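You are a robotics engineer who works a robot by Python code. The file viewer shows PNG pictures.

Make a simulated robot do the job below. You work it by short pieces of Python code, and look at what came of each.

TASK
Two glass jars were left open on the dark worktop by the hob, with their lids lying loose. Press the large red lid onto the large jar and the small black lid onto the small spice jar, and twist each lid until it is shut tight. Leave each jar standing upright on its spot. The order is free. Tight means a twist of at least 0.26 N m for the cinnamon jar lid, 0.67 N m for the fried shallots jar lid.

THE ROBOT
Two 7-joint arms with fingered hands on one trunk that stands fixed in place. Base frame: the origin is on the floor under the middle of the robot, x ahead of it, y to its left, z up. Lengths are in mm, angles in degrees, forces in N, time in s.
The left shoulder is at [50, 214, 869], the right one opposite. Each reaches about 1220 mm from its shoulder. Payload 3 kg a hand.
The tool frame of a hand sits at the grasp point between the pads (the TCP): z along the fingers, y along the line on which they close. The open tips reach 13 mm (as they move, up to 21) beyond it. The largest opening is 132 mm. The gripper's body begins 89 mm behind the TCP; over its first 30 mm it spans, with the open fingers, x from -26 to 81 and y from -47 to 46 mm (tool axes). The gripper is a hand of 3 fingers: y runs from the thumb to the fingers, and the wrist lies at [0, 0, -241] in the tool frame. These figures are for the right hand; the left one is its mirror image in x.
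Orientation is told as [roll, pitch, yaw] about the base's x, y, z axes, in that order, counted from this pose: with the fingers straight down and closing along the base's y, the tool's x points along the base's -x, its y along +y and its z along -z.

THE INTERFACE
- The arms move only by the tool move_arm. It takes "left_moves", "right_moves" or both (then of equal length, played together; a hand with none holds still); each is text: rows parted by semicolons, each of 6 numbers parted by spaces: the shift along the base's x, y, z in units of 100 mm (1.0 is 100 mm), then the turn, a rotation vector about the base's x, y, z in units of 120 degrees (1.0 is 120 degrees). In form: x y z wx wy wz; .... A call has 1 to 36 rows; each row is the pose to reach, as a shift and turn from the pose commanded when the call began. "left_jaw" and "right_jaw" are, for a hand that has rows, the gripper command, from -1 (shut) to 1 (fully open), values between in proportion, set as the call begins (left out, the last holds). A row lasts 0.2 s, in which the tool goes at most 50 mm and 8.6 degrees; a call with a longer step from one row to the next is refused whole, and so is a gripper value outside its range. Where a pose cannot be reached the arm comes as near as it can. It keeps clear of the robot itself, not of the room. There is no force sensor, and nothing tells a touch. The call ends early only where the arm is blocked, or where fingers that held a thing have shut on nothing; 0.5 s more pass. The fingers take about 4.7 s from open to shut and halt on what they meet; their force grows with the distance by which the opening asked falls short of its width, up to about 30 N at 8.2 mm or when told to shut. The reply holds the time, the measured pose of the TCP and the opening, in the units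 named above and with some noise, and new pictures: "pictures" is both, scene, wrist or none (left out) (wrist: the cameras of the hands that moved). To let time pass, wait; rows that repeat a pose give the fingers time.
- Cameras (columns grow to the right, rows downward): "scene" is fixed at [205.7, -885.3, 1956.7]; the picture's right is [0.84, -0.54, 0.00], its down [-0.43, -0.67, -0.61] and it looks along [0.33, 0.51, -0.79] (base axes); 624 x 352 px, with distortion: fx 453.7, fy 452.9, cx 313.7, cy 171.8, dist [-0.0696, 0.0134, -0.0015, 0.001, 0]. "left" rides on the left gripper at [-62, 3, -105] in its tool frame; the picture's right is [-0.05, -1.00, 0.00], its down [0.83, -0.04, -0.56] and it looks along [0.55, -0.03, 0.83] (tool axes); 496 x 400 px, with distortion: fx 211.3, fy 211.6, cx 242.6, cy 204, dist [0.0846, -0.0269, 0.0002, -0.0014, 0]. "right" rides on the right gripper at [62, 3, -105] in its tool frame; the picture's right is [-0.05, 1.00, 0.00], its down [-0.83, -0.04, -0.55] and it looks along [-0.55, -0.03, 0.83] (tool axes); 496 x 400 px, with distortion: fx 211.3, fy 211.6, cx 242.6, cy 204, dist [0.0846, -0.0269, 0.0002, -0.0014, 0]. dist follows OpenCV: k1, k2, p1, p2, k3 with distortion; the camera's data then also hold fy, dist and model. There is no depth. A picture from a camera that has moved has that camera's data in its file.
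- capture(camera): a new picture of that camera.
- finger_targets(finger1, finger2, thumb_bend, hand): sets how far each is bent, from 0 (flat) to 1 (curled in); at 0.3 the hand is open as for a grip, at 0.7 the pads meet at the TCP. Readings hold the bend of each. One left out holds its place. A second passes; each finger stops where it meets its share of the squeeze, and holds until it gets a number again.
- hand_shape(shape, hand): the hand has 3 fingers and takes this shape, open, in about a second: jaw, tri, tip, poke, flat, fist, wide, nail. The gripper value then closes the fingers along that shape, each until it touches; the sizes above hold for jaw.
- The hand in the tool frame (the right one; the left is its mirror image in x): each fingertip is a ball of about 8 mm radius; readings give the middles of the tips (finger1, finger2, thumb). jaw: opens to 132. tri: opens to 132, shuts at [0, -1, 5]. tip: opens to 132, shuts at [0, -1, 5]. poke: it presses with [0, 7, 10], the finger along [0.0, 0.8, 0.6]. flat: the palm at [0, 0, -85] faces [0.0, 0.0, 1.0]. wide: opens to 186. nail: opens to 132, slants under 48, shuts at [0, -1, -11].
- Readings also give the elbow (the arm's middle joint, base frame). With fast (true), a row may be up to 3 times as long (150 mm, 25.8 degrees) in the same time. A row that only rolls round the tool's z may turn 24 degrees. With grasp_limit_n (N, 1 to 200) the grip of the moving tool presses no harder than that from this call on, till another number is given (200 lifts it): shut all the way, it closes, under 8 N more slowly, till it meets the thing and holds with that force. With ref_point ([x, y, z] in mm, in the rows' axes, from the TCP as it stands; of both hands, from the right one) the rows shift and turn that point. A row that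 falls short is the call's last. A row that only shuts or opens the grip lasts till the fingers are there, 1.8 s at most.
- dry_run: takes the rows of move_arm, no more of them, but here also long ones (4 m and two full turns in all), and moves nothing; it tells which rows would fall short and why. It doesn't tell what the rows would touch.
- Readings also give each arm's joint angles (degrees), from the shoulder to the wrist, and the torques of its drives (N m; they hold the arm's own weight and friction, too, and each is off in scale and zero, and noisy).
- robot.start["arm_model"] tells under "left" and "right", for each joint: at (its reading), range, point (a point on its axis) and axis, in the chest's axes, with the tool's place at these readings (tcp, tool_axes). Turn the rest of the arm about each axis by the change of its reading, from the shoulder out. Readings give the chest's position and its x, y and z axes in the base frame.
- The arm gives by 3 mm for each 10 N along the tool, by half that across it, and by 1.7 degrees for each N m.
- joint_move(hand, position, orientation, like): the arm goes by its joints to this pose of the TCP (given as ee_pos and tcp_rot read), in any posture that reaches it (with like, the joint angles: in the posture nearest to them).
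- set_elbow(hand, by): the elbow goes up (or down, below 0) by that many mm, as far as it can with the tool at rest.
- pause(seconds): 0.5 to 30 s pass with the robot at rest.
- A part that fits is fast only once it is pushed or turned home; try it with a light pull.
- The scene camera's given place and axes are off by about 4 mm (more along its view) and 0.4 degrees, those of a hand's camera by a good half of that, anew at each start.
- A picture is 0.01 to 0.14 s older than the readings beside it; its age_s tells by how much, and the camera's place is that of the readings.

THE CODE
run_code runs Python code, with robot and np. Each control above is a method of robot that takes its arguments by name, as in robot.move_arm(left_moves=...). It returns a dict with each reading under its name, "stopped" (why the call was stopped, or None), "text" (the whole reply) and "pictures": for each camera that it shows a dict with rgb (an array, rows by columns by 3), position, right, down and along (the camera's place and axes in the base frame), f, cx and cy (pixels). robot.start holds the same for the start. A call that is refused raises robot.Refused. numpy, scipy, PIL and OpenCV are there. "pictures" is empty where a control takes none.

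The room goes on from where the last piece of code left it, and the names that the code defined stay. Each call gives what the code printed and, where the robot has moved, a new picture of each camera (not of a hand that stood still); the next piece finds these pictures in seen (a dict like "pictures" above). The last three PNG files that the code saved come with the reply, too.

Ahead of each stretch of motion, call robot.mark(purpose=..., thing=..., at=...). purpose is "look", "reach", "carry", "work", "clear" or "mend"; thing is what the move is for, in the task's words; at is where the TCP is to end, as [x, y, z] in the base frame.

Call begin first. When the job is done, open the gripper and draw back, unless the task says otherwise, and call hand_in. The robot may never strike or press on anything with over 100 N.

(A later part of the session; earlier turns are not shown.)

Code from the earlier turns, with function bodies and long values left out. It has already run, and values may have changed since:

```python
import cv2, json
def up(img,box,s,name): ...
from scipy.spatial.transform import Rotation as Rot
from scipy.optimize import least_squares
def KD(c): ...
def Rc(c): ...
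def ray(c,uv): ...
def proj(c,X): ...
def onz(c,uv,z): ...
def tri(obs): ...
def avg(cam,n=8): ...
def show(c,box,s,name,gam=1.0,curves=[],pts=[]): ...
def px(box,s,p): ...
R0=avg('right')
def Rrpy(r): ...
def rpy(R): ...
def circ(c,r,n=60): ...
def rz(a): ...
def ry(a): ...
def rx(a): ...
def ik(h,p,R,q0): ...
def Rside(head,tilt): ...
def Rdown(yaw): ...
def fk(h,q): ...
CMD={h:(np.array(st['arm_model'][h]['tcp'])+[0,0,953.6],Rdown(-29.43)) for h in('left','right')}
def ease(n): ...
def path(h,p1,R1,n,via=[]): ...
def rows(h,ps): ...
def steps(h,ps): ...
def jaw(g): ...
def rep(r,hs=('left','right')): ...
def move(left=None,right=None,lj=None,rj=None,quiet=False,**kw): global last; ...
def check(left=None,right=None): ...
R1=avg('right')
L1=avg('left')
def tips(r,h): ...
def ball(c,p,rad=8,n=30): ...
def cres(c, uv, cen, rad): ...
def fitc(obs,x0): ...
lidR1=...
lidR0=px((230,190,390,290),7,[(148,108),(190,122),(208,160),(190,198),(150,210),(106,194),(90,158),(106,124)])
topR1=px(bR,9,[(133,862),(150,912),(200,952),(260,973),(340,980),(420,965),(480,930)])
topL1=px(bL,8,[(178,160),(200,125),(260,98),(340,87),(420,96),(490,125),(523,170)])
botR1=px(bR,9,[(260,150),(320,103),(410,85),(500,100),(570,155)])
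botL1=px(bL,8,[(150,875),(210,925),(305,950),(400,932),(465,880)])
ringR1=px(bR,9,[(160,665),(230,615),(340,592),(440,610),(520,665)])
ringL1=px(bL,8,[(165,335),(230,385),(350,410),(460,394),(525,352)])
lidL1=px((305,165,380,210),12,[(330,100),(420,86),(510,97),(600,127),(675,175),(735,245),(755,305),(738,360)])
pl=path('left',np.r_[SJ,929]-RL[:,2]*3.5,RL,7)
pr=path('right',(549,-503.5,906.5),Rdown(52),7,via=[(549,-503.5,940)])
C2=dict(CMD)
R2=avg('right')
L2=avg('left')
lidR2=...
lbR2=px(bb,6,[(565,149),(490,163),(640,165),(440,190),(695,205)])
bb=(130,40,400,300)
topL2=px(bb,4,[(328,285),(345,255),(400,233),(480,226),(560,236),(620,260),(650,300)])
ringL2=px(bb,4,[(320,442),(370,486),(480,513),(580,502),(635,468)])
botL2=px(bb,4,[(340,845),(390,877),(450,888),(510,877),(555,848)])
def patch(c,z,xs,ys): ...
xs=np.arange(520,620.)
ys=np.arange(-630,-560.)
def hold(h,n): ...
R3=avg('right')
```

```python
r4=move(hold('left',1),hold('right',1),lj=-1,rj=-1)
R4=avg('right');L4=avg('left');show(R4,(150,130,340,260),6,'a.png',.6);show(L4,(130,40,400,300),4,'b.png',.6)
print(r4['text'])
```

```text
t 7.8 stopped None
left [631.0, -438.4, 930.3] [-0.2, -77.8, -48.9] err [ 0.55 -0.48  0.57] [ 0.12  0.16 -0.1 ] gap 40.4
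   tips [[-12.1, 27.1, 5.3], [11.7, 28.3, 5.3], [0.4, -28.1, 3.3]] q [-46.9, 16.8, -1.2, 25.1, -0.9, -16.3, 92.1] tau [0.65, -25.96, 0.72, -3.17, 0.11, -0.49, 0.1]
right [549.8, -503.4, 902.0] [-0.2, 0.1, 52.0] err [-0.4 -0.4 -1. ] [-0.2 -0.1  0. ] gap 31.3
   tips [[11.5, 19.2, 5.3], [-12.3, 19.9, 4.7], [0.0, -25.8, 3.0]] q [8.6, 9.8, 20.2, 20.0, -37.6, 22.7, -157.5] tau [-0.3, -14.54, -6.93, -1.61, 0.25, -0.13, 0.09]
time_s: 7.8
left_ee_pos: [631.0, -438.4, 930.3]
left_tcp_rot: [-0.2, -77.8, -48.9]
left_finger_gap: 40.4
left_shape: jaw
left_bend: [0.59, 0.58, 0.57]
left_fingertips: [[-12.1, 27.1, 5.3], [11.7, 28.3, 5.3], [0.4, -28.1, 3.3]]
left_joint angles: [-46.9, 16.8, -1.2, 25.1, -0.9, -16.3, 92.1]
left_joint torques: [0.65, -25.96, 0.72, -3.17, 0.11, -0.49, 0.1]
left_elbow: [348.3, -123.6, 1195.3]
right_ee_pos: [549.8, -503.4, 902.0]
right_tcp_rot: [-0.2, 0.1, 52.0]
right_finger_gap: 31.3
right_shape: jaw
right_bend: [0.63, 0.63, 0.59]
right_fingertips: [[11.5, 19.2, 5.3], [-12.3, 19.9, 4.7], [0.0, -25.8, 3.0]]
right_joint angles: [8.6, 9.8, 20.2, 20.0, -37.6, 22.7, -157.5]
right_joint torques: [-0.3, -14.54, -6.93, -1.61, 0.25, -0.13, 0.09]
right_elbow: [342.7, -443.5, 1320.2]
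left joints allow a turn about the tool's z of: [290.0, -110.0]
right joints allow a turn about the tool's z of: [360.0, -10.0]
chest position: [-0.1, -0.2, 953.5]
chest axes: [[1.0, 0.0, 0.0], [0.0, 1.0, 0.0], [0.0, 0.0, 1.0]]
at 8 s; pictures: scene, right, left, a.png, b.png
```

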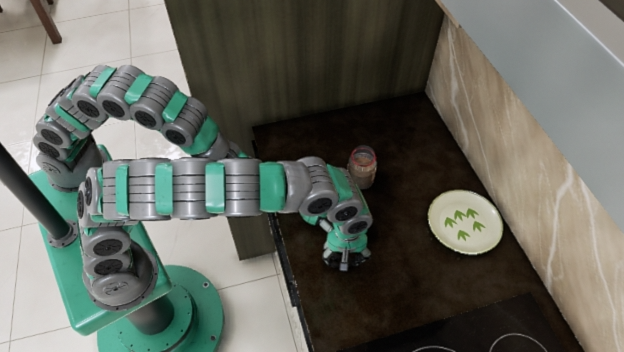

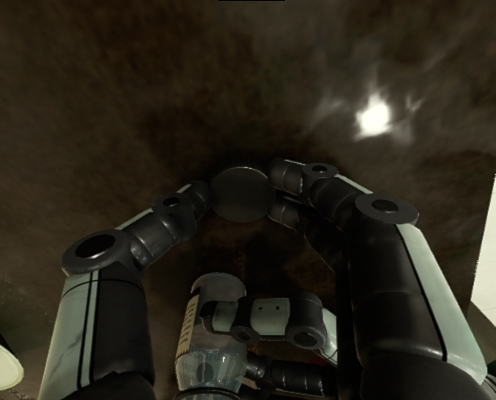

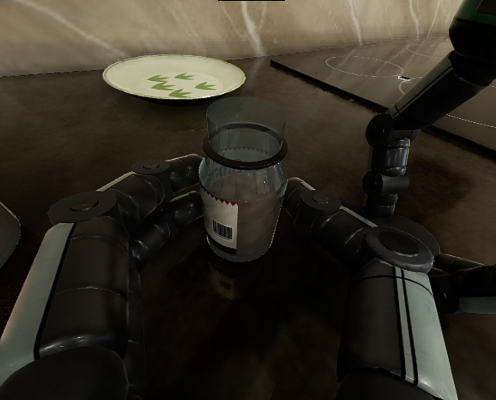

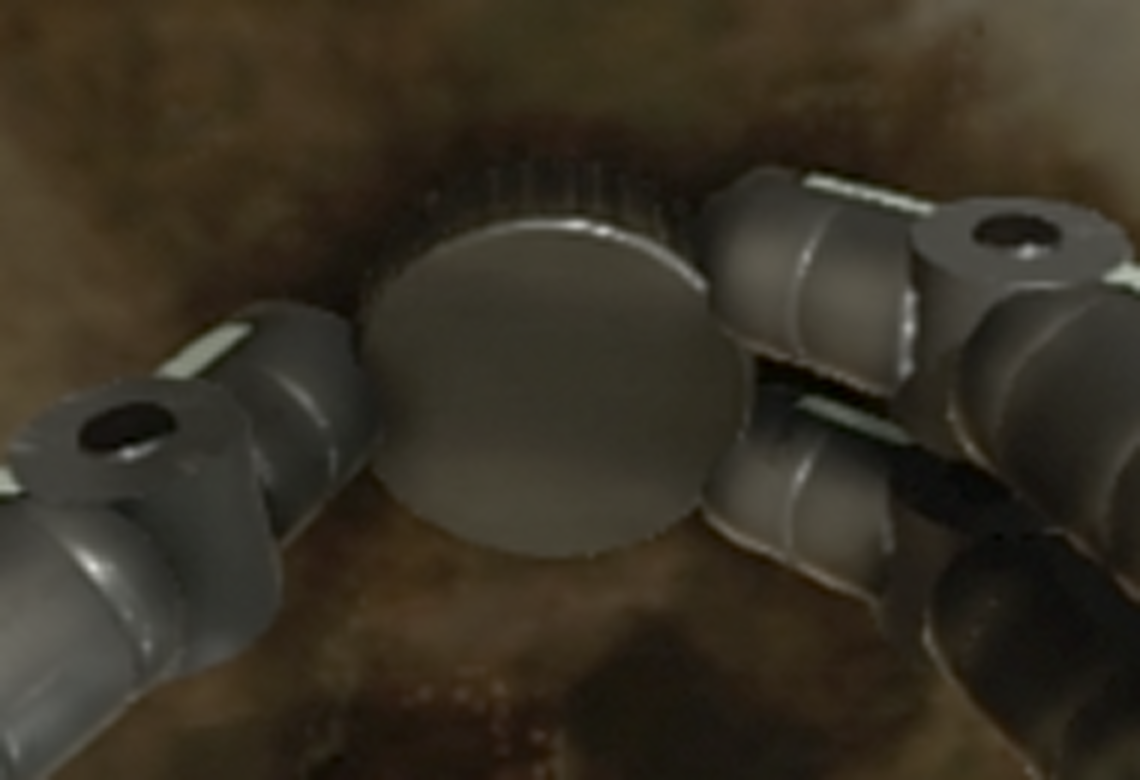

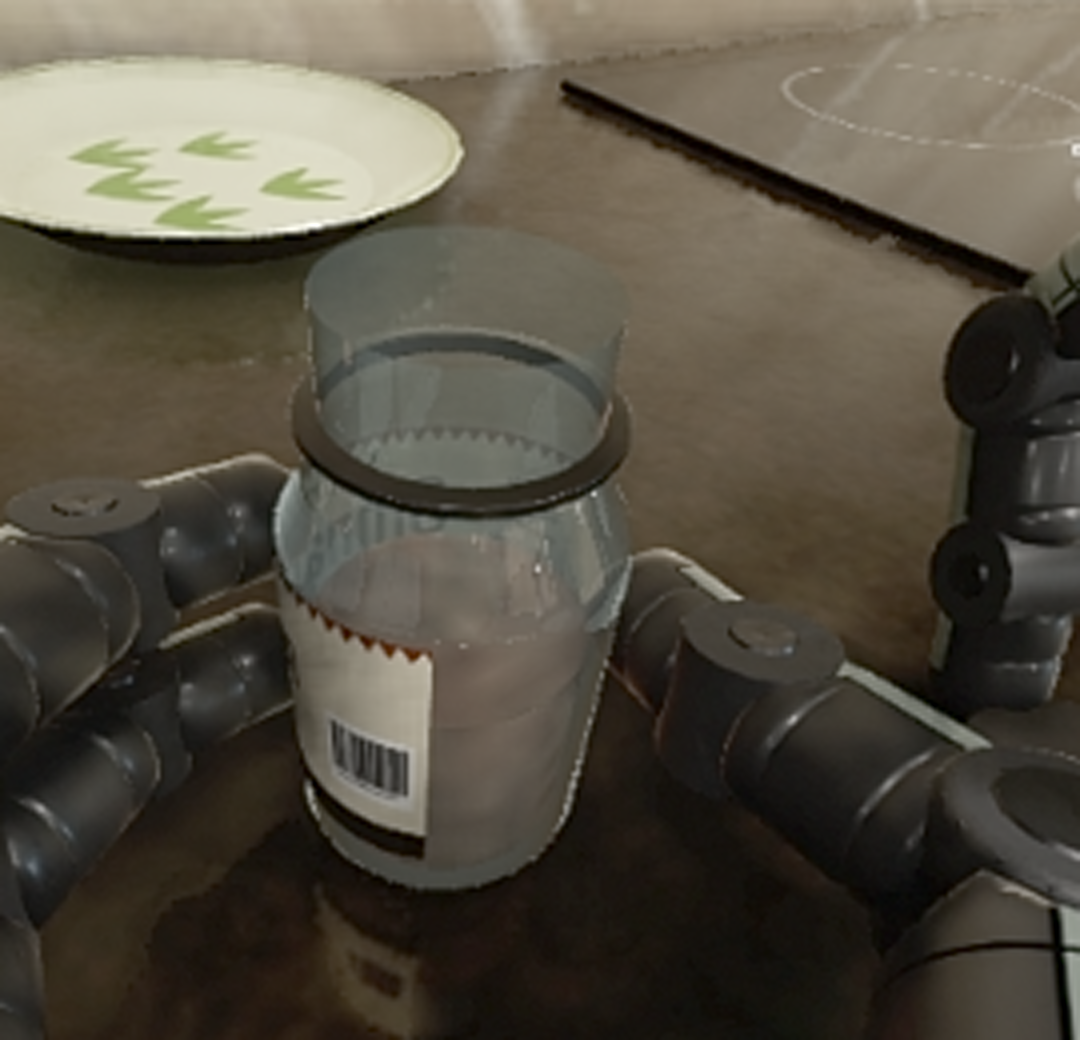

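```python
pr=path('right',(632.5,-437.5,1005),None,11,via=[(550,-503,990),(550,-503,1025),(615,-451,1020)])
print(np.array([p for p,_ in pr]).round())
print(robot.dry_run(right_moves=rows('right',pr))['text'])
robot.mark(purpose='carry',thing='small black lid',at=[632.5,-437.5,982])
r5=move(right=pr);C5=dict(CMD)
R5=avg('right');L5=avg('left');show(R5,(150,90,340,260),6,'a.png',.6);show(L5,(130,0,400,280),4,'b.png',.6)
```

```text
[[ 550. -503.  911.]
 [ 550. -503.  931.]
 [ 551. -502.  956.]
 [ 556. -499.  981.]
 [ 565. -491. 1000.]
 [ 579. -480. 1011.]
 [ 596. -466. 1015.]
 [ 613. -453. 1013.]
 [ 625. -444. 1010.]
 [ 631. -439. 1006.]
 [ 632. -438. 1005.]]
every row is in reach
right fingertips at the last pose, as now bent (base frame): [[610.0, -435.0, 1000.0], [624.0, -416.0, 1000.0], [653.0, -454.0, 1002.0]]
t 10.4 stopped None
left [631.1, -438.3, 930.3] [-0.2, -77.7, -48.9] err [ 0.65 -0.38  0.57] [ 0.2   0.23 -0.1 ] gap 40.4
   tips [[-12.1, 27.1, 5.3], [11.7, 28.3, 5.3], [0.4, -28.1, 3.3]] q [-46.9, 16.8, -1.2, 25.1, -0.9, -16.3, 92.0] tau [0.24, -26.64, 0.66, -4.51, -0.02, -0.56, 0.16]
right [632.4, -437.9, 1005.9] [0.0, 0.1, 52.0] err [-0.1 -0.4  0.9] [-0.08  0.06 -0.  ] gap 31.3
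   tips [[11.5, 19.2, 5.3], [-12.3, 19.9, 4.7], [0.0, -25.8, 3.0]] q [-3.7, 11.5, 17.0, 12.9, -27.4, 29.7, -158.6] tau [-0.32, -16.28, -7.25, -2.58, 0.24, -0.05, 0.08]
at 10 s; pictures: scene, right, a.png, b.png
```

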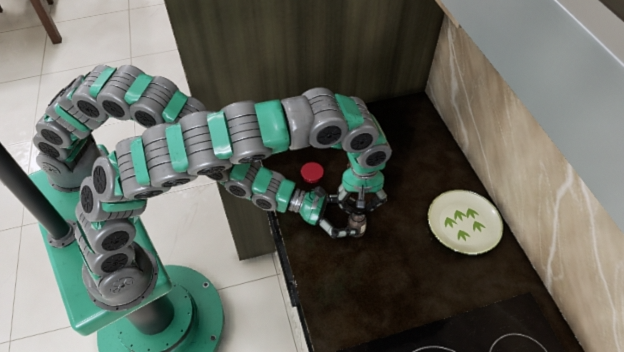

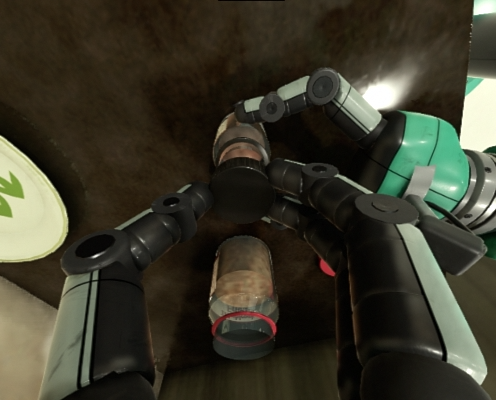

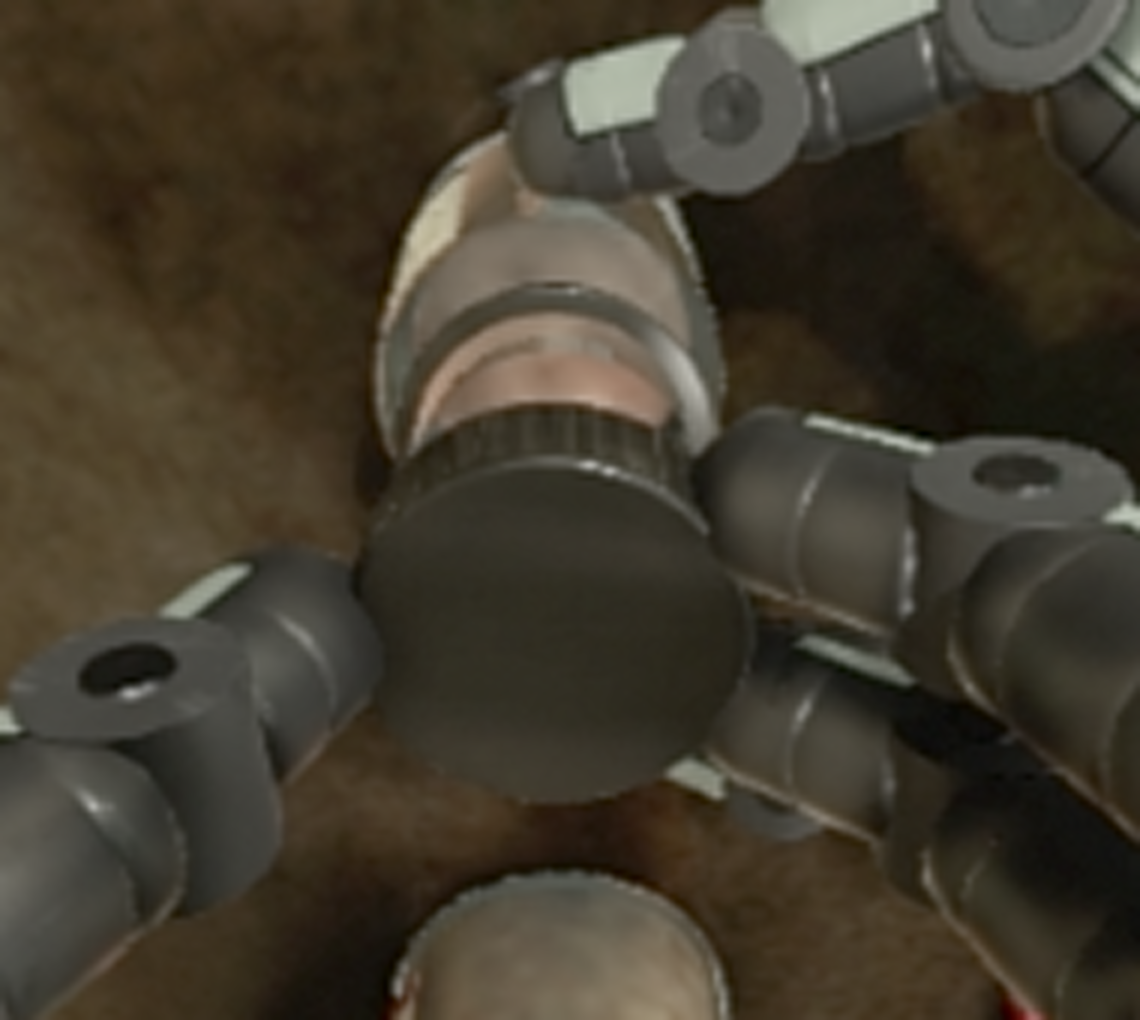

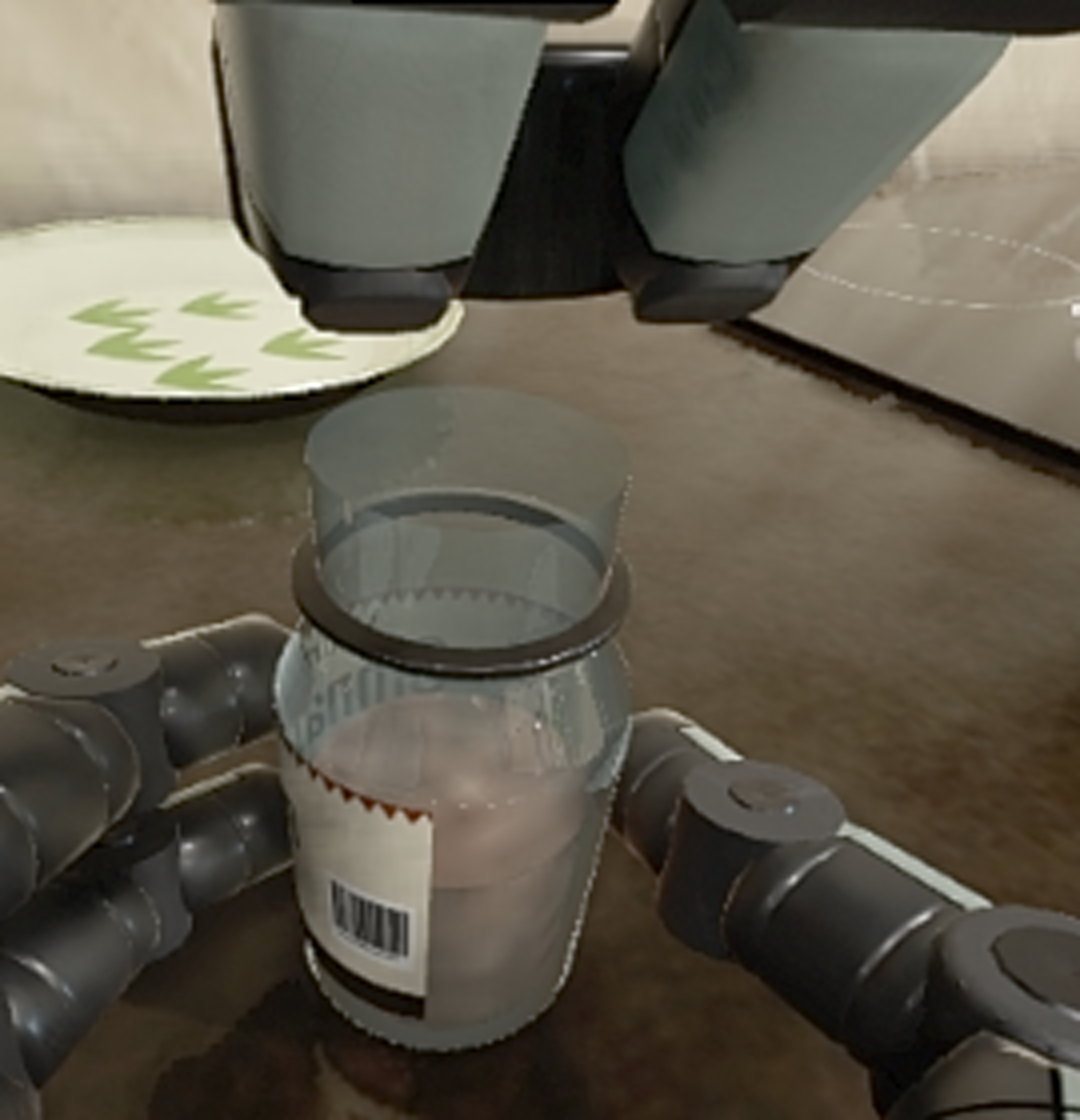

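```python
bb=(150,90,340,260);bl=(130,0,400,280)
lidR5=px(bb,6,[(555,457),(480,470),(410,510),(372,560),(385,715),(460,781),(560,804),(660,778),(735,695),(752,625),(690,512),(630,470)])
lbR5=px(bb,6,[(555,403),(480,417),(420,452),(620,410),(665,428)])
ringR5=px(bb,6,[(410,372),(450,322),(500,293),(560,282),(620,296),(680,343),(712,400)])
ringL5=px(bl,4,[(298,603),(345,645),(400,667),(470,677),(560,663),(618,625)])
topL5=px(bl,4,[(305,455),(325,420),(380,396),(460,386),(540,397),(600,424),(628,462)])
def fitr(obs,x0,rad):
    s=least_squares(lambda x:np.concatenate([cres(c,uv,x[:3],rad) for c,uv in obs]),x0);return s.x,np.std(s.fun)
p,R=CMD['right']
print('cam in tool',R.T@(R5['position']-p))
for rad in(19,19.5,20):
    x,e=fitr([(R5,lidR5)],[633,-438,1004],rad);print(rad,'lid',x,e,R.T@(x-p),'bottom',least_squares(lambda z:cres(R5,lbR5,[x[0],x[1],z[0]],rad),[991]).x)
print('ring',fitc([(R5,ringR5),(L5,ringL5)],[633,-438,961,19.4]))
for rad in(19,19.5,20): print(rad,'ring R',fitr([(R5,ringR5)],[633,-438,961],rad),'L',fitr([(L5,ringL5)],[633,-438,961],rad))
for rad in(16,16.5,17): print(rad,'top L',fitr([(L5,topL5)],[633,-438,975],rad))
for uv in px(bl,4,[(378,330),(703,321),(378,268),(722,262)]):
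    o=R.T@(L5['position']-p);d=R.T@ray(L5,uv)
    print([o+d*(y-o[1])/d[1] for y in (18,22,26,30)])
show(L5,bl,4,'b.png',.6,curves=[ball(L5,q) for q in tips(r5,'right')])
show(R5,(190,225,300,370),7,'c.png',.6)
```

```text
cam in tool [  63.28    2.21 -104.3 ]
19 lid [ 634.05 -437.85 1006.13] 0.4422549506076034 [-0.68 -1.44 -1.13] bottom [992.26]
19.5 lid [ 635.16 -436.58 1003.42] 0.44225495197208 [-2.36 -1.53  1.58] bottom [989.18]
20 lid [ 636.28 -435.32 1000.7 ] 0.44225495006651455 [-4.05 -1.63  4.3 ] bottom [986.1]
ring (array([ 632.49, -438.53,  959.01,   19.38]), np.float64(0.6874610433355954))
19 ring R (array([ 631.45, -440.37,  966.82]), np.float64(0.175434192653617)) L (array([ 629.44, -435.43,  961.97]), np.float64(0.11129257771441095))
19.5 ring R (array([ 632.49, -439.17,  963.07]), np.float64(0.17543419265166285)) L (array([ 630.89, -437.21,  960.64]), np.float64(0.1112925777231355))
20 ring R (array([ 633.53, -437.96,  959.32]), np.float64(0.1754341926603537)) L (array([ 632.34, -438.99,  959.32]), np.float64(0.1112925777265322))
16 top L (array([ 628.59, -434.35,  976.39]), np.float64(0.4678128649770308))
16.5 top L (array([ 630.28, -436.43,  975.26]), np.float64(0.46781286565279845))
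17 top L (array([ 631.98, -438.51,  974.14]), np.float64(0.46781286856411614))
[array([-10.54,  18.  ,  14.19]), array([-11.02,  22.  ,  12.97]), array([-11.51,  26.  ,  11.76]), array([-11.99,  30.  ,  10.54])]
[array([15.24, 18.  , 13.82]), array([13.3 , 22.  , 12.62]), array([11.36, 26.  , 11.43]), array([ 9.42, 30.  , 10.24])]
[array([-10.47,  18.  ,  10.33]), array([-10.95,  22.  ,   9.34]), array([-11.44,  26.  ,   8.34]), array([-11.93,  30.  ,   7.34])]
[array([15.62, 18.  ,  9.97]), array([13.66, 22.  ,  8.99]), array([11.69, 26.  ,  8.02]), array([ 9.73, 30.  ,  7.04])]
at 10 s; pictures: b.png, c.png
```

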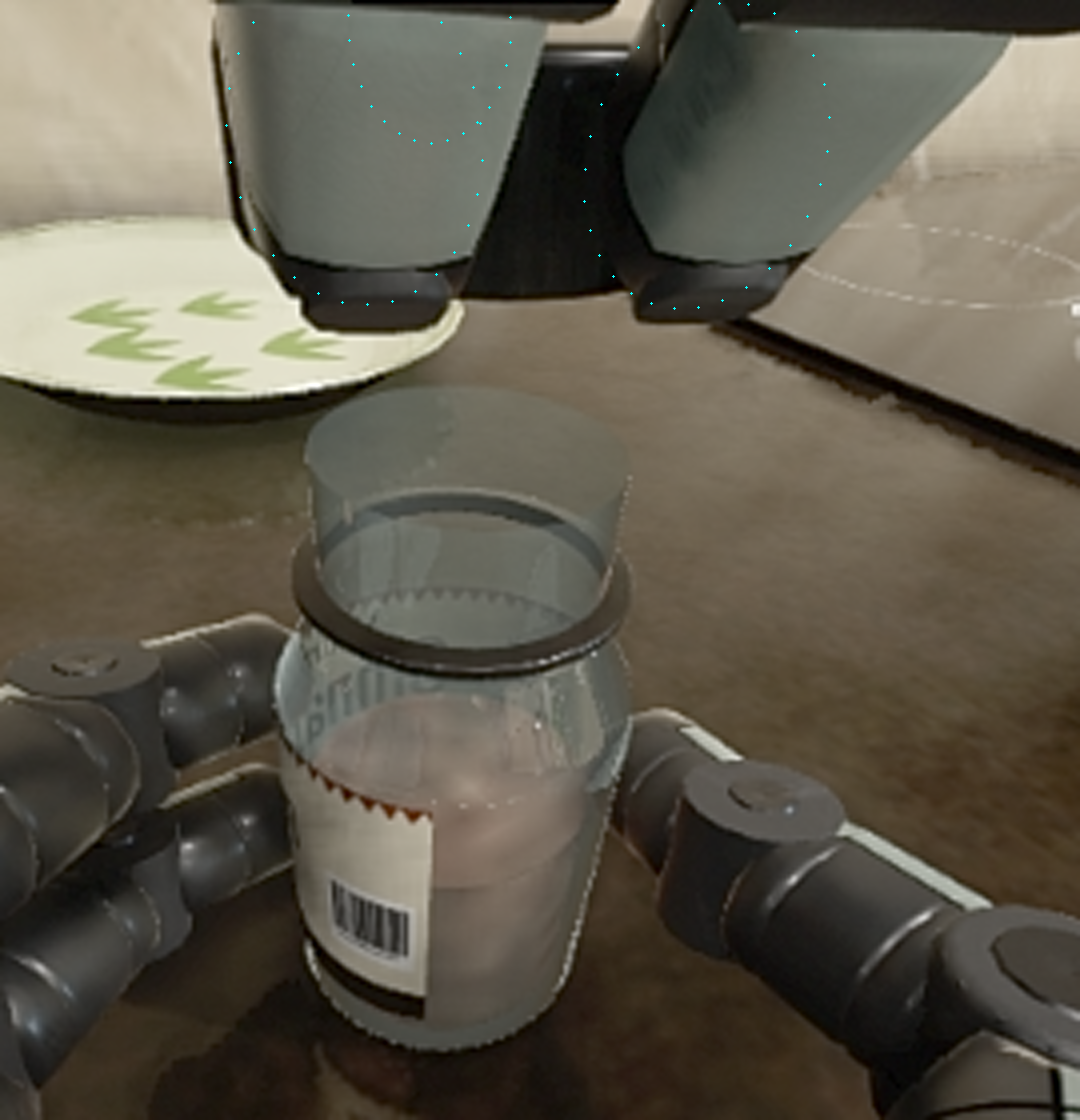

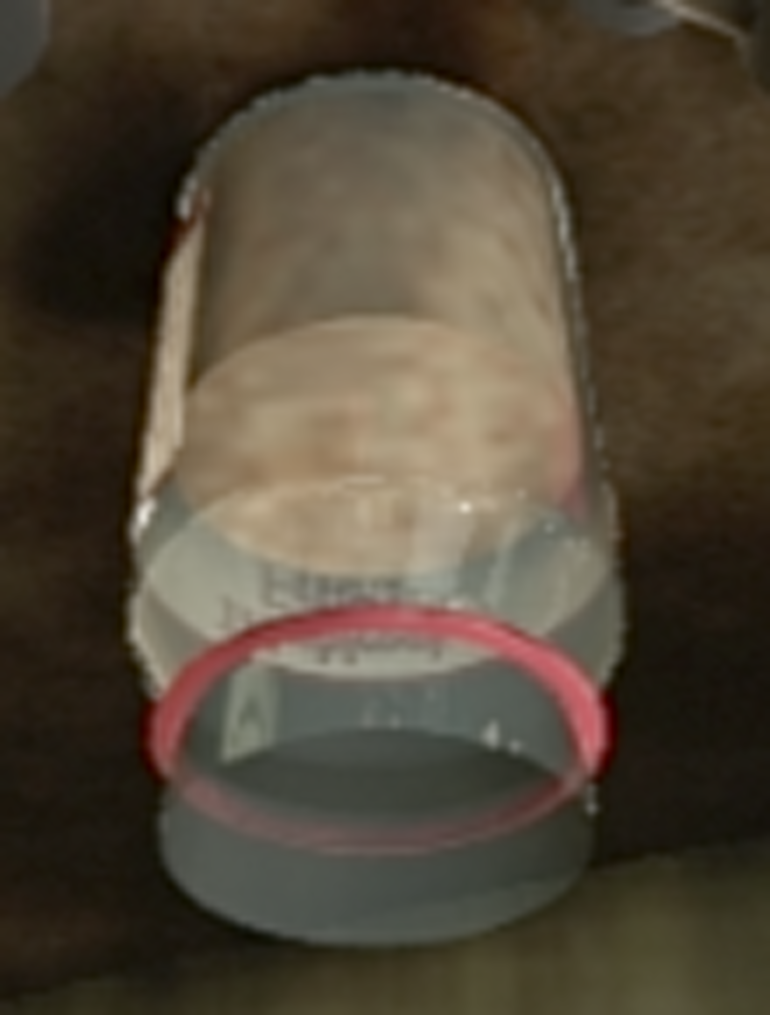

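```python
robot.mark(purpose='carry',thing='small black lid',at=[631.4,-438.2,979])
r6=move(right=path('right',(631.4,-438.2,979.5),None,6,via=[(631.4,-438.2,995),(631.4,-438.2,985)]));C6=dict(CMD)
R6=avg('right');L6=avg('left');show(R6,(150,90,340,260),5,'a.png',.6);show(L6,(130,0,400,280),4,'b.png',.6)
```

```text
t 12.1 stopped None
left [630.9, -438.6, 930.1] [0.5, -77.8, -49.6] err [ 0.45 -0.68  0.37] [ 0.22  0.05 -0.11] gap 40.4
   tips [[-12.1, 27.1, 5.3], [11.7, 28.3, 5.3], [0.4, -28.1, 3.3]] q [-46.9, 16.8, -1.3, 25.1, -0.8, -16.3, 91.9] tau [1.31, -28.22, 1.37, -5.45, 0.33, -1.08, 0.23]
right [632.1, -437.0, 983.2] [-0.3, 0.1, 52.1] err [0.7 1.2 3.7] [-0.26 -0.18  0.1 ] gap 31.3
   tips [[11.4, 20.7, 5.3], [-12.1, 20.8, 4.4], [-0.2, -24.2, 2.7]] q [-2.9, 11.5, 17.2, 14.1, -28.1, 28.2, -157.6] tau [0.64, -0.73, -2.2, 7.21, -0.12, 2.56, 0.12]
at 12 s; pictures: scene, right, a.png, b.png
```

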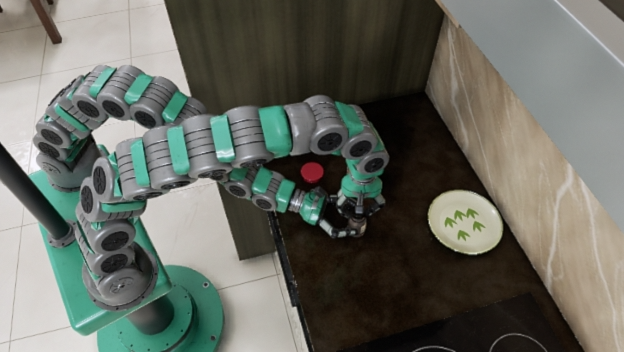

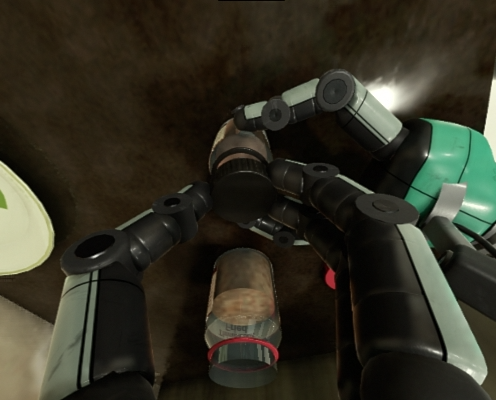

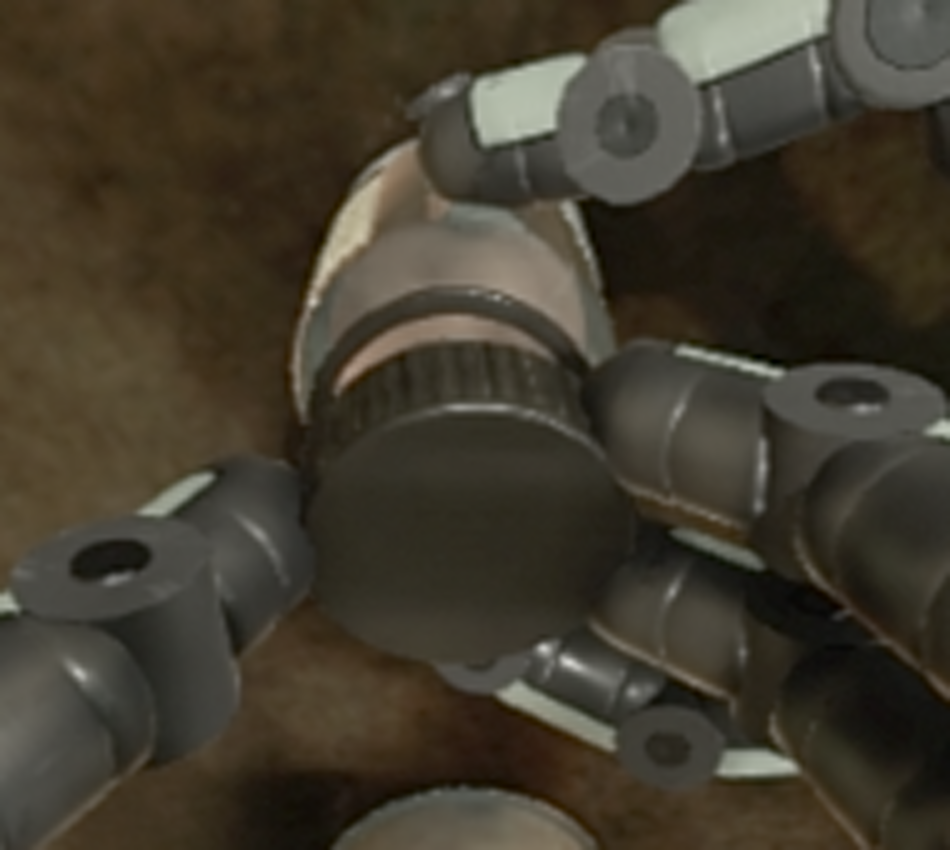

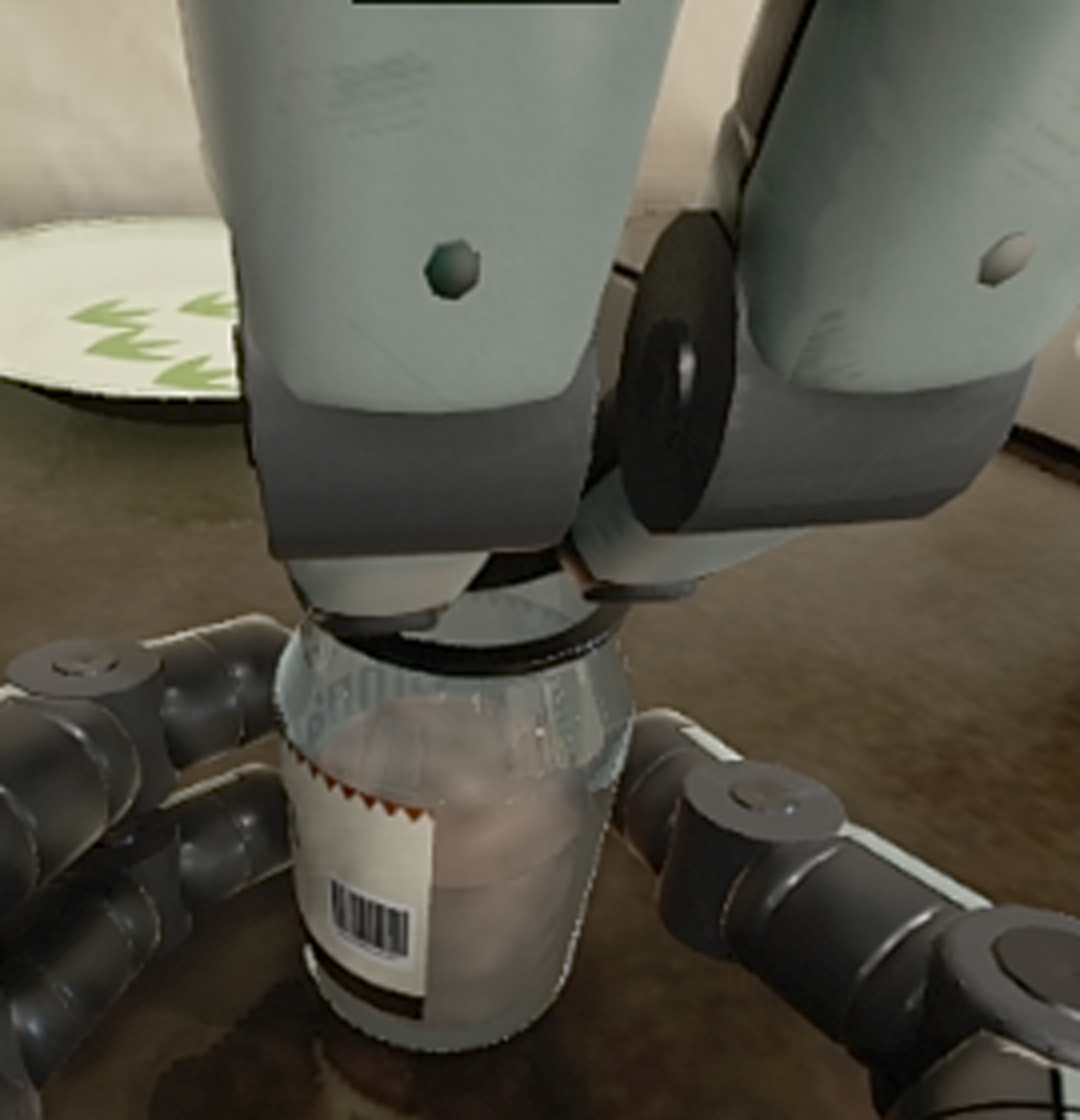

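```python
bb=(150,90,340,260)
lidR6=px(bb,5,[(470,404),(400,416),(345,452),(313,505),(320,600),(385,652),(470,670),(555,648),(618,585),(632,530),(590,450),(535,415)])
lbR6=px(bb,5,[(460,339),(400,350),(350,381),(520,346),(560,364)])
ringR6=px(bb,5,[(318,372),(355,322),(400,295),(455,285),(510,296),(560,329),(588,368)])
p,R=CMD['right']
print('cam in tool',R.T@(R6['position']-p))
for n,uv,rad in(('lid top',lidR6,19.2),('lid bot',lbR6,19.4),('ring',ringR6,19.8)):
    x,e=fitr([(R6,uv)],[633,-438,975],rad);print(n,x,e,R.T@(x-p))
for uv in px(bl,4,[(510,587),(480,677),(480,648)]):
    d=ray(L6,uv);o=L6['position'];t=np.linspace(40,120,801);X=o+t[:,None]*d;i=np.argmax(np.linalg.norm(X[:,:2]-[632.3,-438.8],axis=1)<19.6);print(X[i])
show(R6,(195,130,295,235),10,'a.png',.5,curves=[circ((632.7,-438.6,959.5),19.8),circ((632.7,-438.6,969.5),19.4),circ((632.7,-438.6,982.5),19.2)])
show(R5,(195,130,295,235),10,'b.png',.5)
S6=avg('scene');show(S6,(300,180,400,260),10,'c.png',.5)
```

```text
cam in tool [  61.93    2.76 -108.7 ]
lid top [ 636.12 -433.82  980.36] 0.5039330507490388 [-6.35 -1.02 -0.86]
lid bot [ 632.   -438.82  978.69] 0.0754904514809111 [ 0.12 -0.86  0.81]
ring [ 634.84 -438.25  955.98] 0.08843180517075855 [-2.08 -2.74 23.52]
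[ 616.32 -427.53  969.24]
[ 617.65 -425.81  958.91]
[ 617.84 -425.63  962.49]
at 12 s; pictures: a.png, b.png, c.png
```

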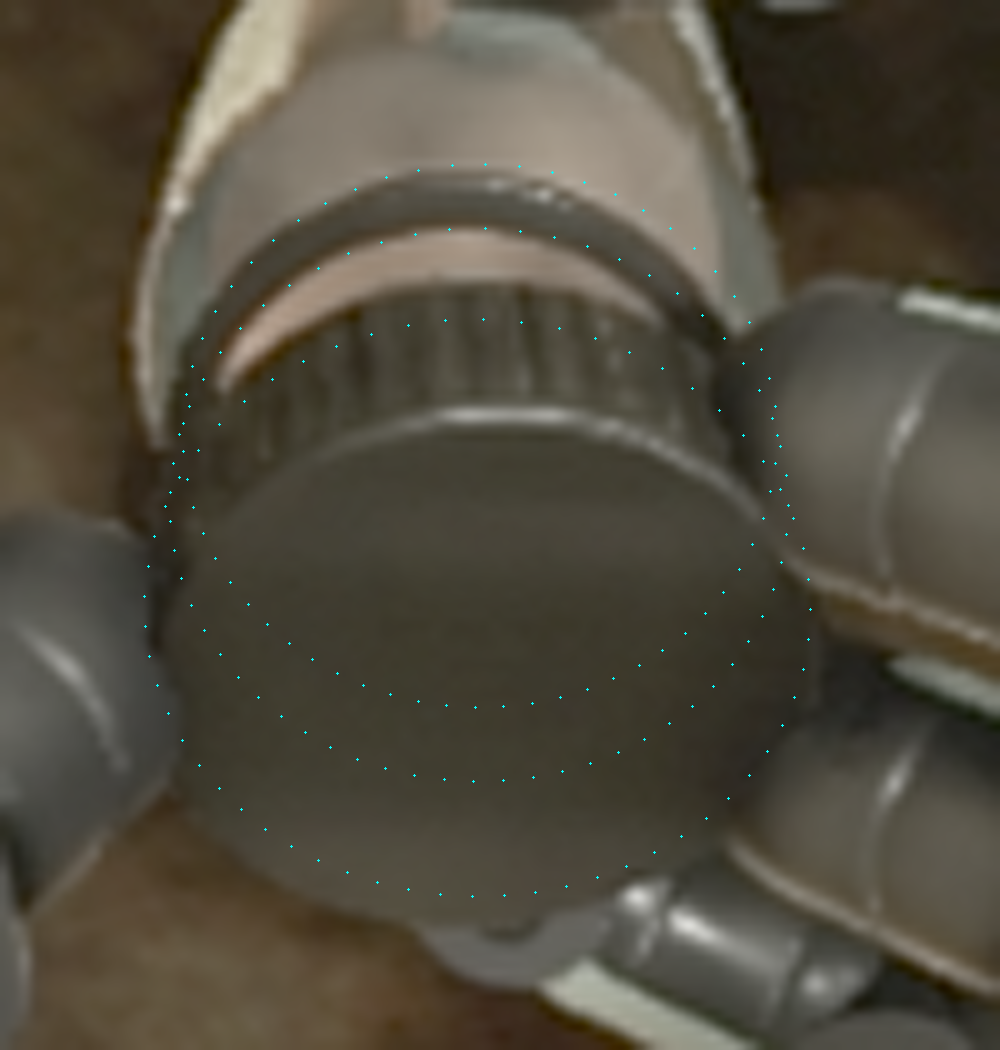

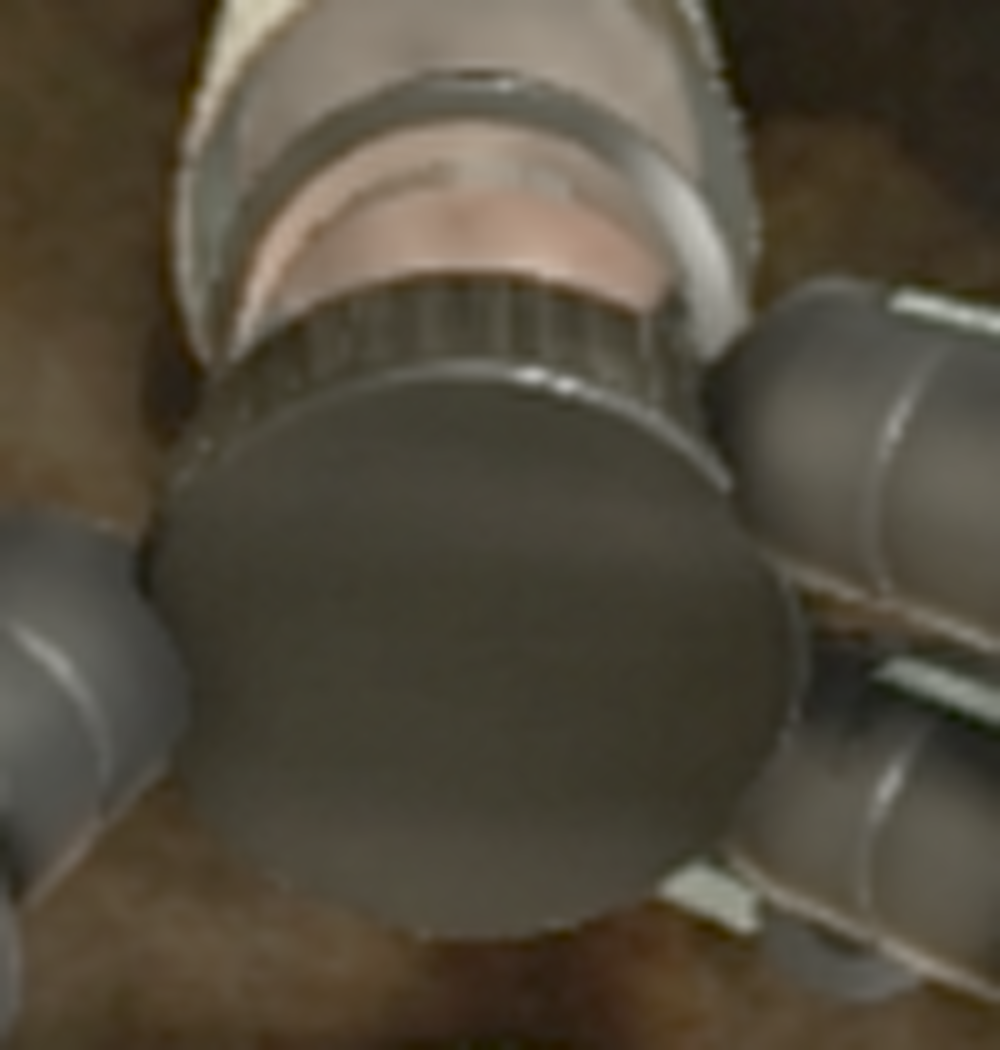

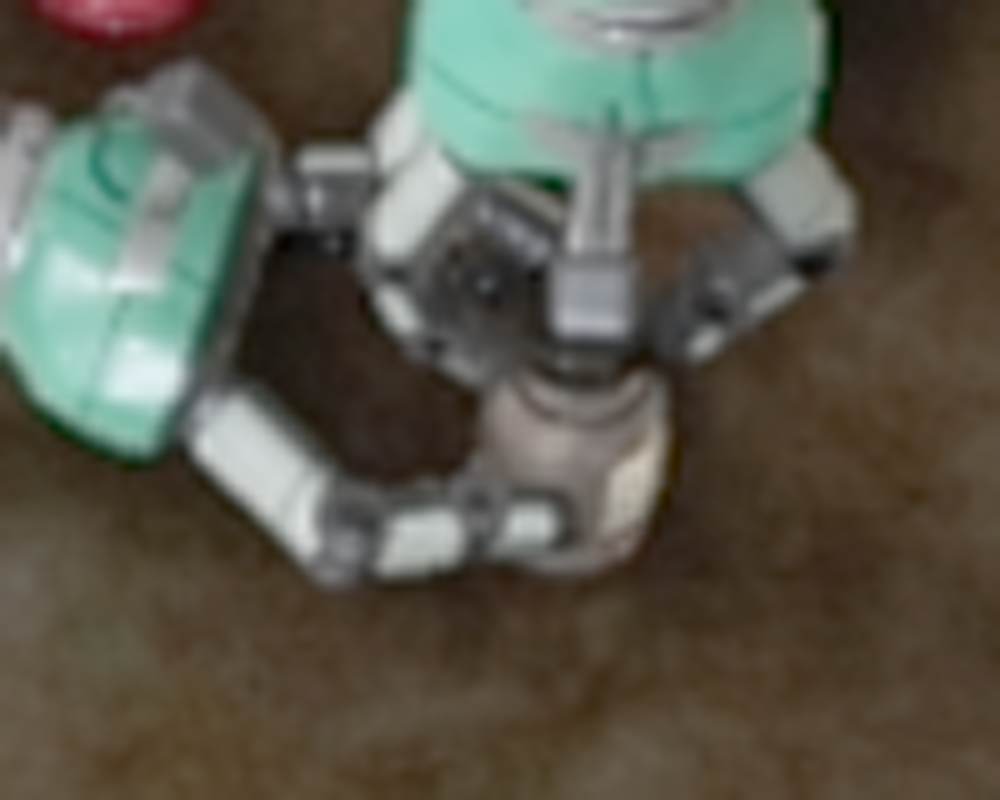

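```python
def c3(c,uv,cen,Rm,rad):
    n=Rm[:,2];d=ray(c,uv);o=c['position'];X=o+d*(((cen-o)@n)/(d@n))[:,None];L=(X-cen)@Rm;a0=np.arctan2(L[:,1],L[:,0])
    f=lambda a:proj(c,cen+np.c_[rad*np.cos(a),rad*np.sin(a),0*a]@Rm.T)
    for it in range(3):
        p=f(a0);t=(f(a0+1e-3)-p)/1e-3;a0=a0+np.clip(((uv-p)*t).sum(1)/(t*t).sum(1),-.3,.3)
    t/=np.linalg.norm(t,axis=1)[:,None];d=uv-p
    return d[:,0]*t[:,1]-d[:,1]*t[:,0]
def toolcam(c,h):
    s=1 if h=='right' else -1
    M=Rot.from_euler('xyz',[-33.75,0,93*s],degrees=True).as_matrix()
    return dict(c,position=np.array([62.*s,3.2,-105]),right=M[:,0],down=M[:,1],along=M[:,2])
TR=toolcam(R6,'right')
b10=(195,130,295,235)
t6=px(b10,10,[(510,412),(420,421),(330,450),(250,497),(185,570),(163,640),(195,780),(260,855),(350,905),(440,927),(600,912),(700,862),(790,760),(817,660),(750,505),(670,448),(590,421)])
k6=px(b10,10,[(480,281),(400,288),(320,318),(250,368),(560,287),(630,312)])
t5=px(b10,10,[(460,368),(380,378),(290,408),(215,458),(155,560),(215,810),(290,885),(390,930),(480,940),(590,922),(680,872),(770,780),(807,650),(720,480),(640,415),(560,384)])
k5=px(b10,10,[(470,271),(390,280),(310,308),(245,355),(560,280),(630,308)])
b6=(150,130,340,260)
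t3=px(b6,6,[(595,203),(520,215),(450,255),(405,315),(394,380),(415,460),(490,525),(590,550),(700,522),(765,455),(793,380),(775,305),(730,252),(665,215)])
k3=px(b6,6,[(595,146),(520,158),(460,190),(680,163),(730,205)])
def fitlid(t,k,rad,H,x0=[0,0,0,0,0],rb=None):
    def f(x):
        M=rx(x[3])@ry(x[4]);return np.r_[c3(TR,t,x[:3],M,rad),c3(TR,k,x[:3]+M[:,2]*H,M,rb or rad+.3)]
    s=least_squares(f,x0);x=s.x;M=rx(x[3])@ry(x[4]);return x,x[:3]+M[:,2]*H,round(np.std(s.fun),2)
for n,t,k in(('3',t3,k3),('5',t5,k5),('6',t6,k6)):
    for H in(12,13):print(n,H,fitlid(t,k,19.2,H))
g6=px(b10,10,[(470,170),(390,181),(310,214),(240,275),(190,350),(550,178),(630,212),(700,278),(735,335)])
g5=px(b10,10,[(480,68),(400,80),(330,115),(265,180),(228,255),(560,80),(640,125),(700,190),(738,270)])
for g in(g5,g6):
    for rad in(19.4,19.8):
        s=least_squares(lambda x:c3(TR,g,x,np.eye(3),rad),[0,0,25]);print(rad,s.x,np.std(s.fun))
for z in (23,24,25): print(z,least_squares(lambda x:c3(TR,g6,np.r_[x[:2],z],np.eye(3),x[2]),[0,0,19]).x,least_squares(lambda x:c3(TR,g5,np.r_[x[:2],z+22],np.eye(3),x[2]),[0,0,19]).x)
```

```text
3 12 (array([-1.14,  3.04, -1.05, -0.12,  0.91]), array([-0.95,  3.06, 10.95]), np.float64(0.37))
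3 13 (array([-1.5 ,  3.04, -0.49, -0.07,  0.03]), array([-1.49,  3.06, 12.51]), np.float64(0.28))
5 12 (array([-2.2 , -0.9 , -1.8 , -3.61,  1.3 ]), array([-1.92, -0.14, 10.18]), np.float64(0.41))
5 13 (array([-2.69, -0.93, -0.99, -3.52,  0.31]), array([-2.62, -0.14, 11.99]), np.float64(0.36))
6 12 (array([-3.26,  0.37, -1.95,  1.58,  8.58]), array([-1.47,  0.04,  9.91]), np.float64(0.47))
6 13 (array([-3.99,  0.32, -0.86,  1.46,  7.48]), array([-2.3 , -0.01, 12.02]), np.float64(0.3))
19.4 [-0.64 -0.1  44.27] 0.18188824410281676
19.8 [-1.94 -0.16 47.34] 0.1818882443574381
19.4 [-0.81 -0.87 24.08] 0.2142522516374761
19.8 [-2.11 -0.96 26.74] 0.21425225189798144
23 [-0.29 -0.84 19.24] [-0.95 -0.11 19.5 ]
24 [-0.77 -0.87 19.39] [-1.37 -0.14 19.63]
25 [-1.26 -0.9  19.54] [-1.79 -0.16 19.76]
at 12 s; pictures: none, as the robot has not moved
```

```python
p,R=CMD['right']
robot.mark(purpose='mend',thing='small black lid',at=[631,-439,980])
p1=p+R@[0.6,-0.3,0];p1[2]=985.5
r7=move(right=path('right',p1,None,2))
R7=avg('right');L7=avg('left');show(R7,b10,10,'a.png',.5);show(L7,(180,110,320,190),7,'b.png',.6);show(L6,(180,110,320,190),7,'c.png',.6)
print(R.T@(R7['position']-p1))
```

```text
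t 12.8 stopped None
left [630.9, -438.6, 930.1] [0.3, -77.8, -49.4] err [ 0.45 -0.68  0.37] [ 0.19  0.08 -0.11] gap 40.4
   tips [[-12.1, 27.1, 5.3], [11.7, 28.3, 5.3], [0.4, -28.1, 3.3]] q [-46.9, 16.8, -1.2, 25.1, -0.8, -16.3, 92.0] tau [0.77, -27.29, 1.33, -4.95, 0.17, -0.83, 0.25]
right [631.0, -438.5, 985.8] [-0.1, 0.1, 51.9] err [-0.27  0.36  0.3 ] [-0.14 -0.02 -0.1 ] gap 31.1
   tips [[11.4, 20.7, 5.3], [-12.1, 20.8, 4.4], [-0.2, -24.2, 2.7]] q [-3.0, 11.5, 17.2, 13.8, -27.9, 28.5, -157.9] tau [-0.35, -12.55, -6.08, -0.08, 0.11, 0.4, 0.06]
[  63.36    2.74 -104.1 ]
at 13 s; pictures: scene, a.png, b.png, c.png
```

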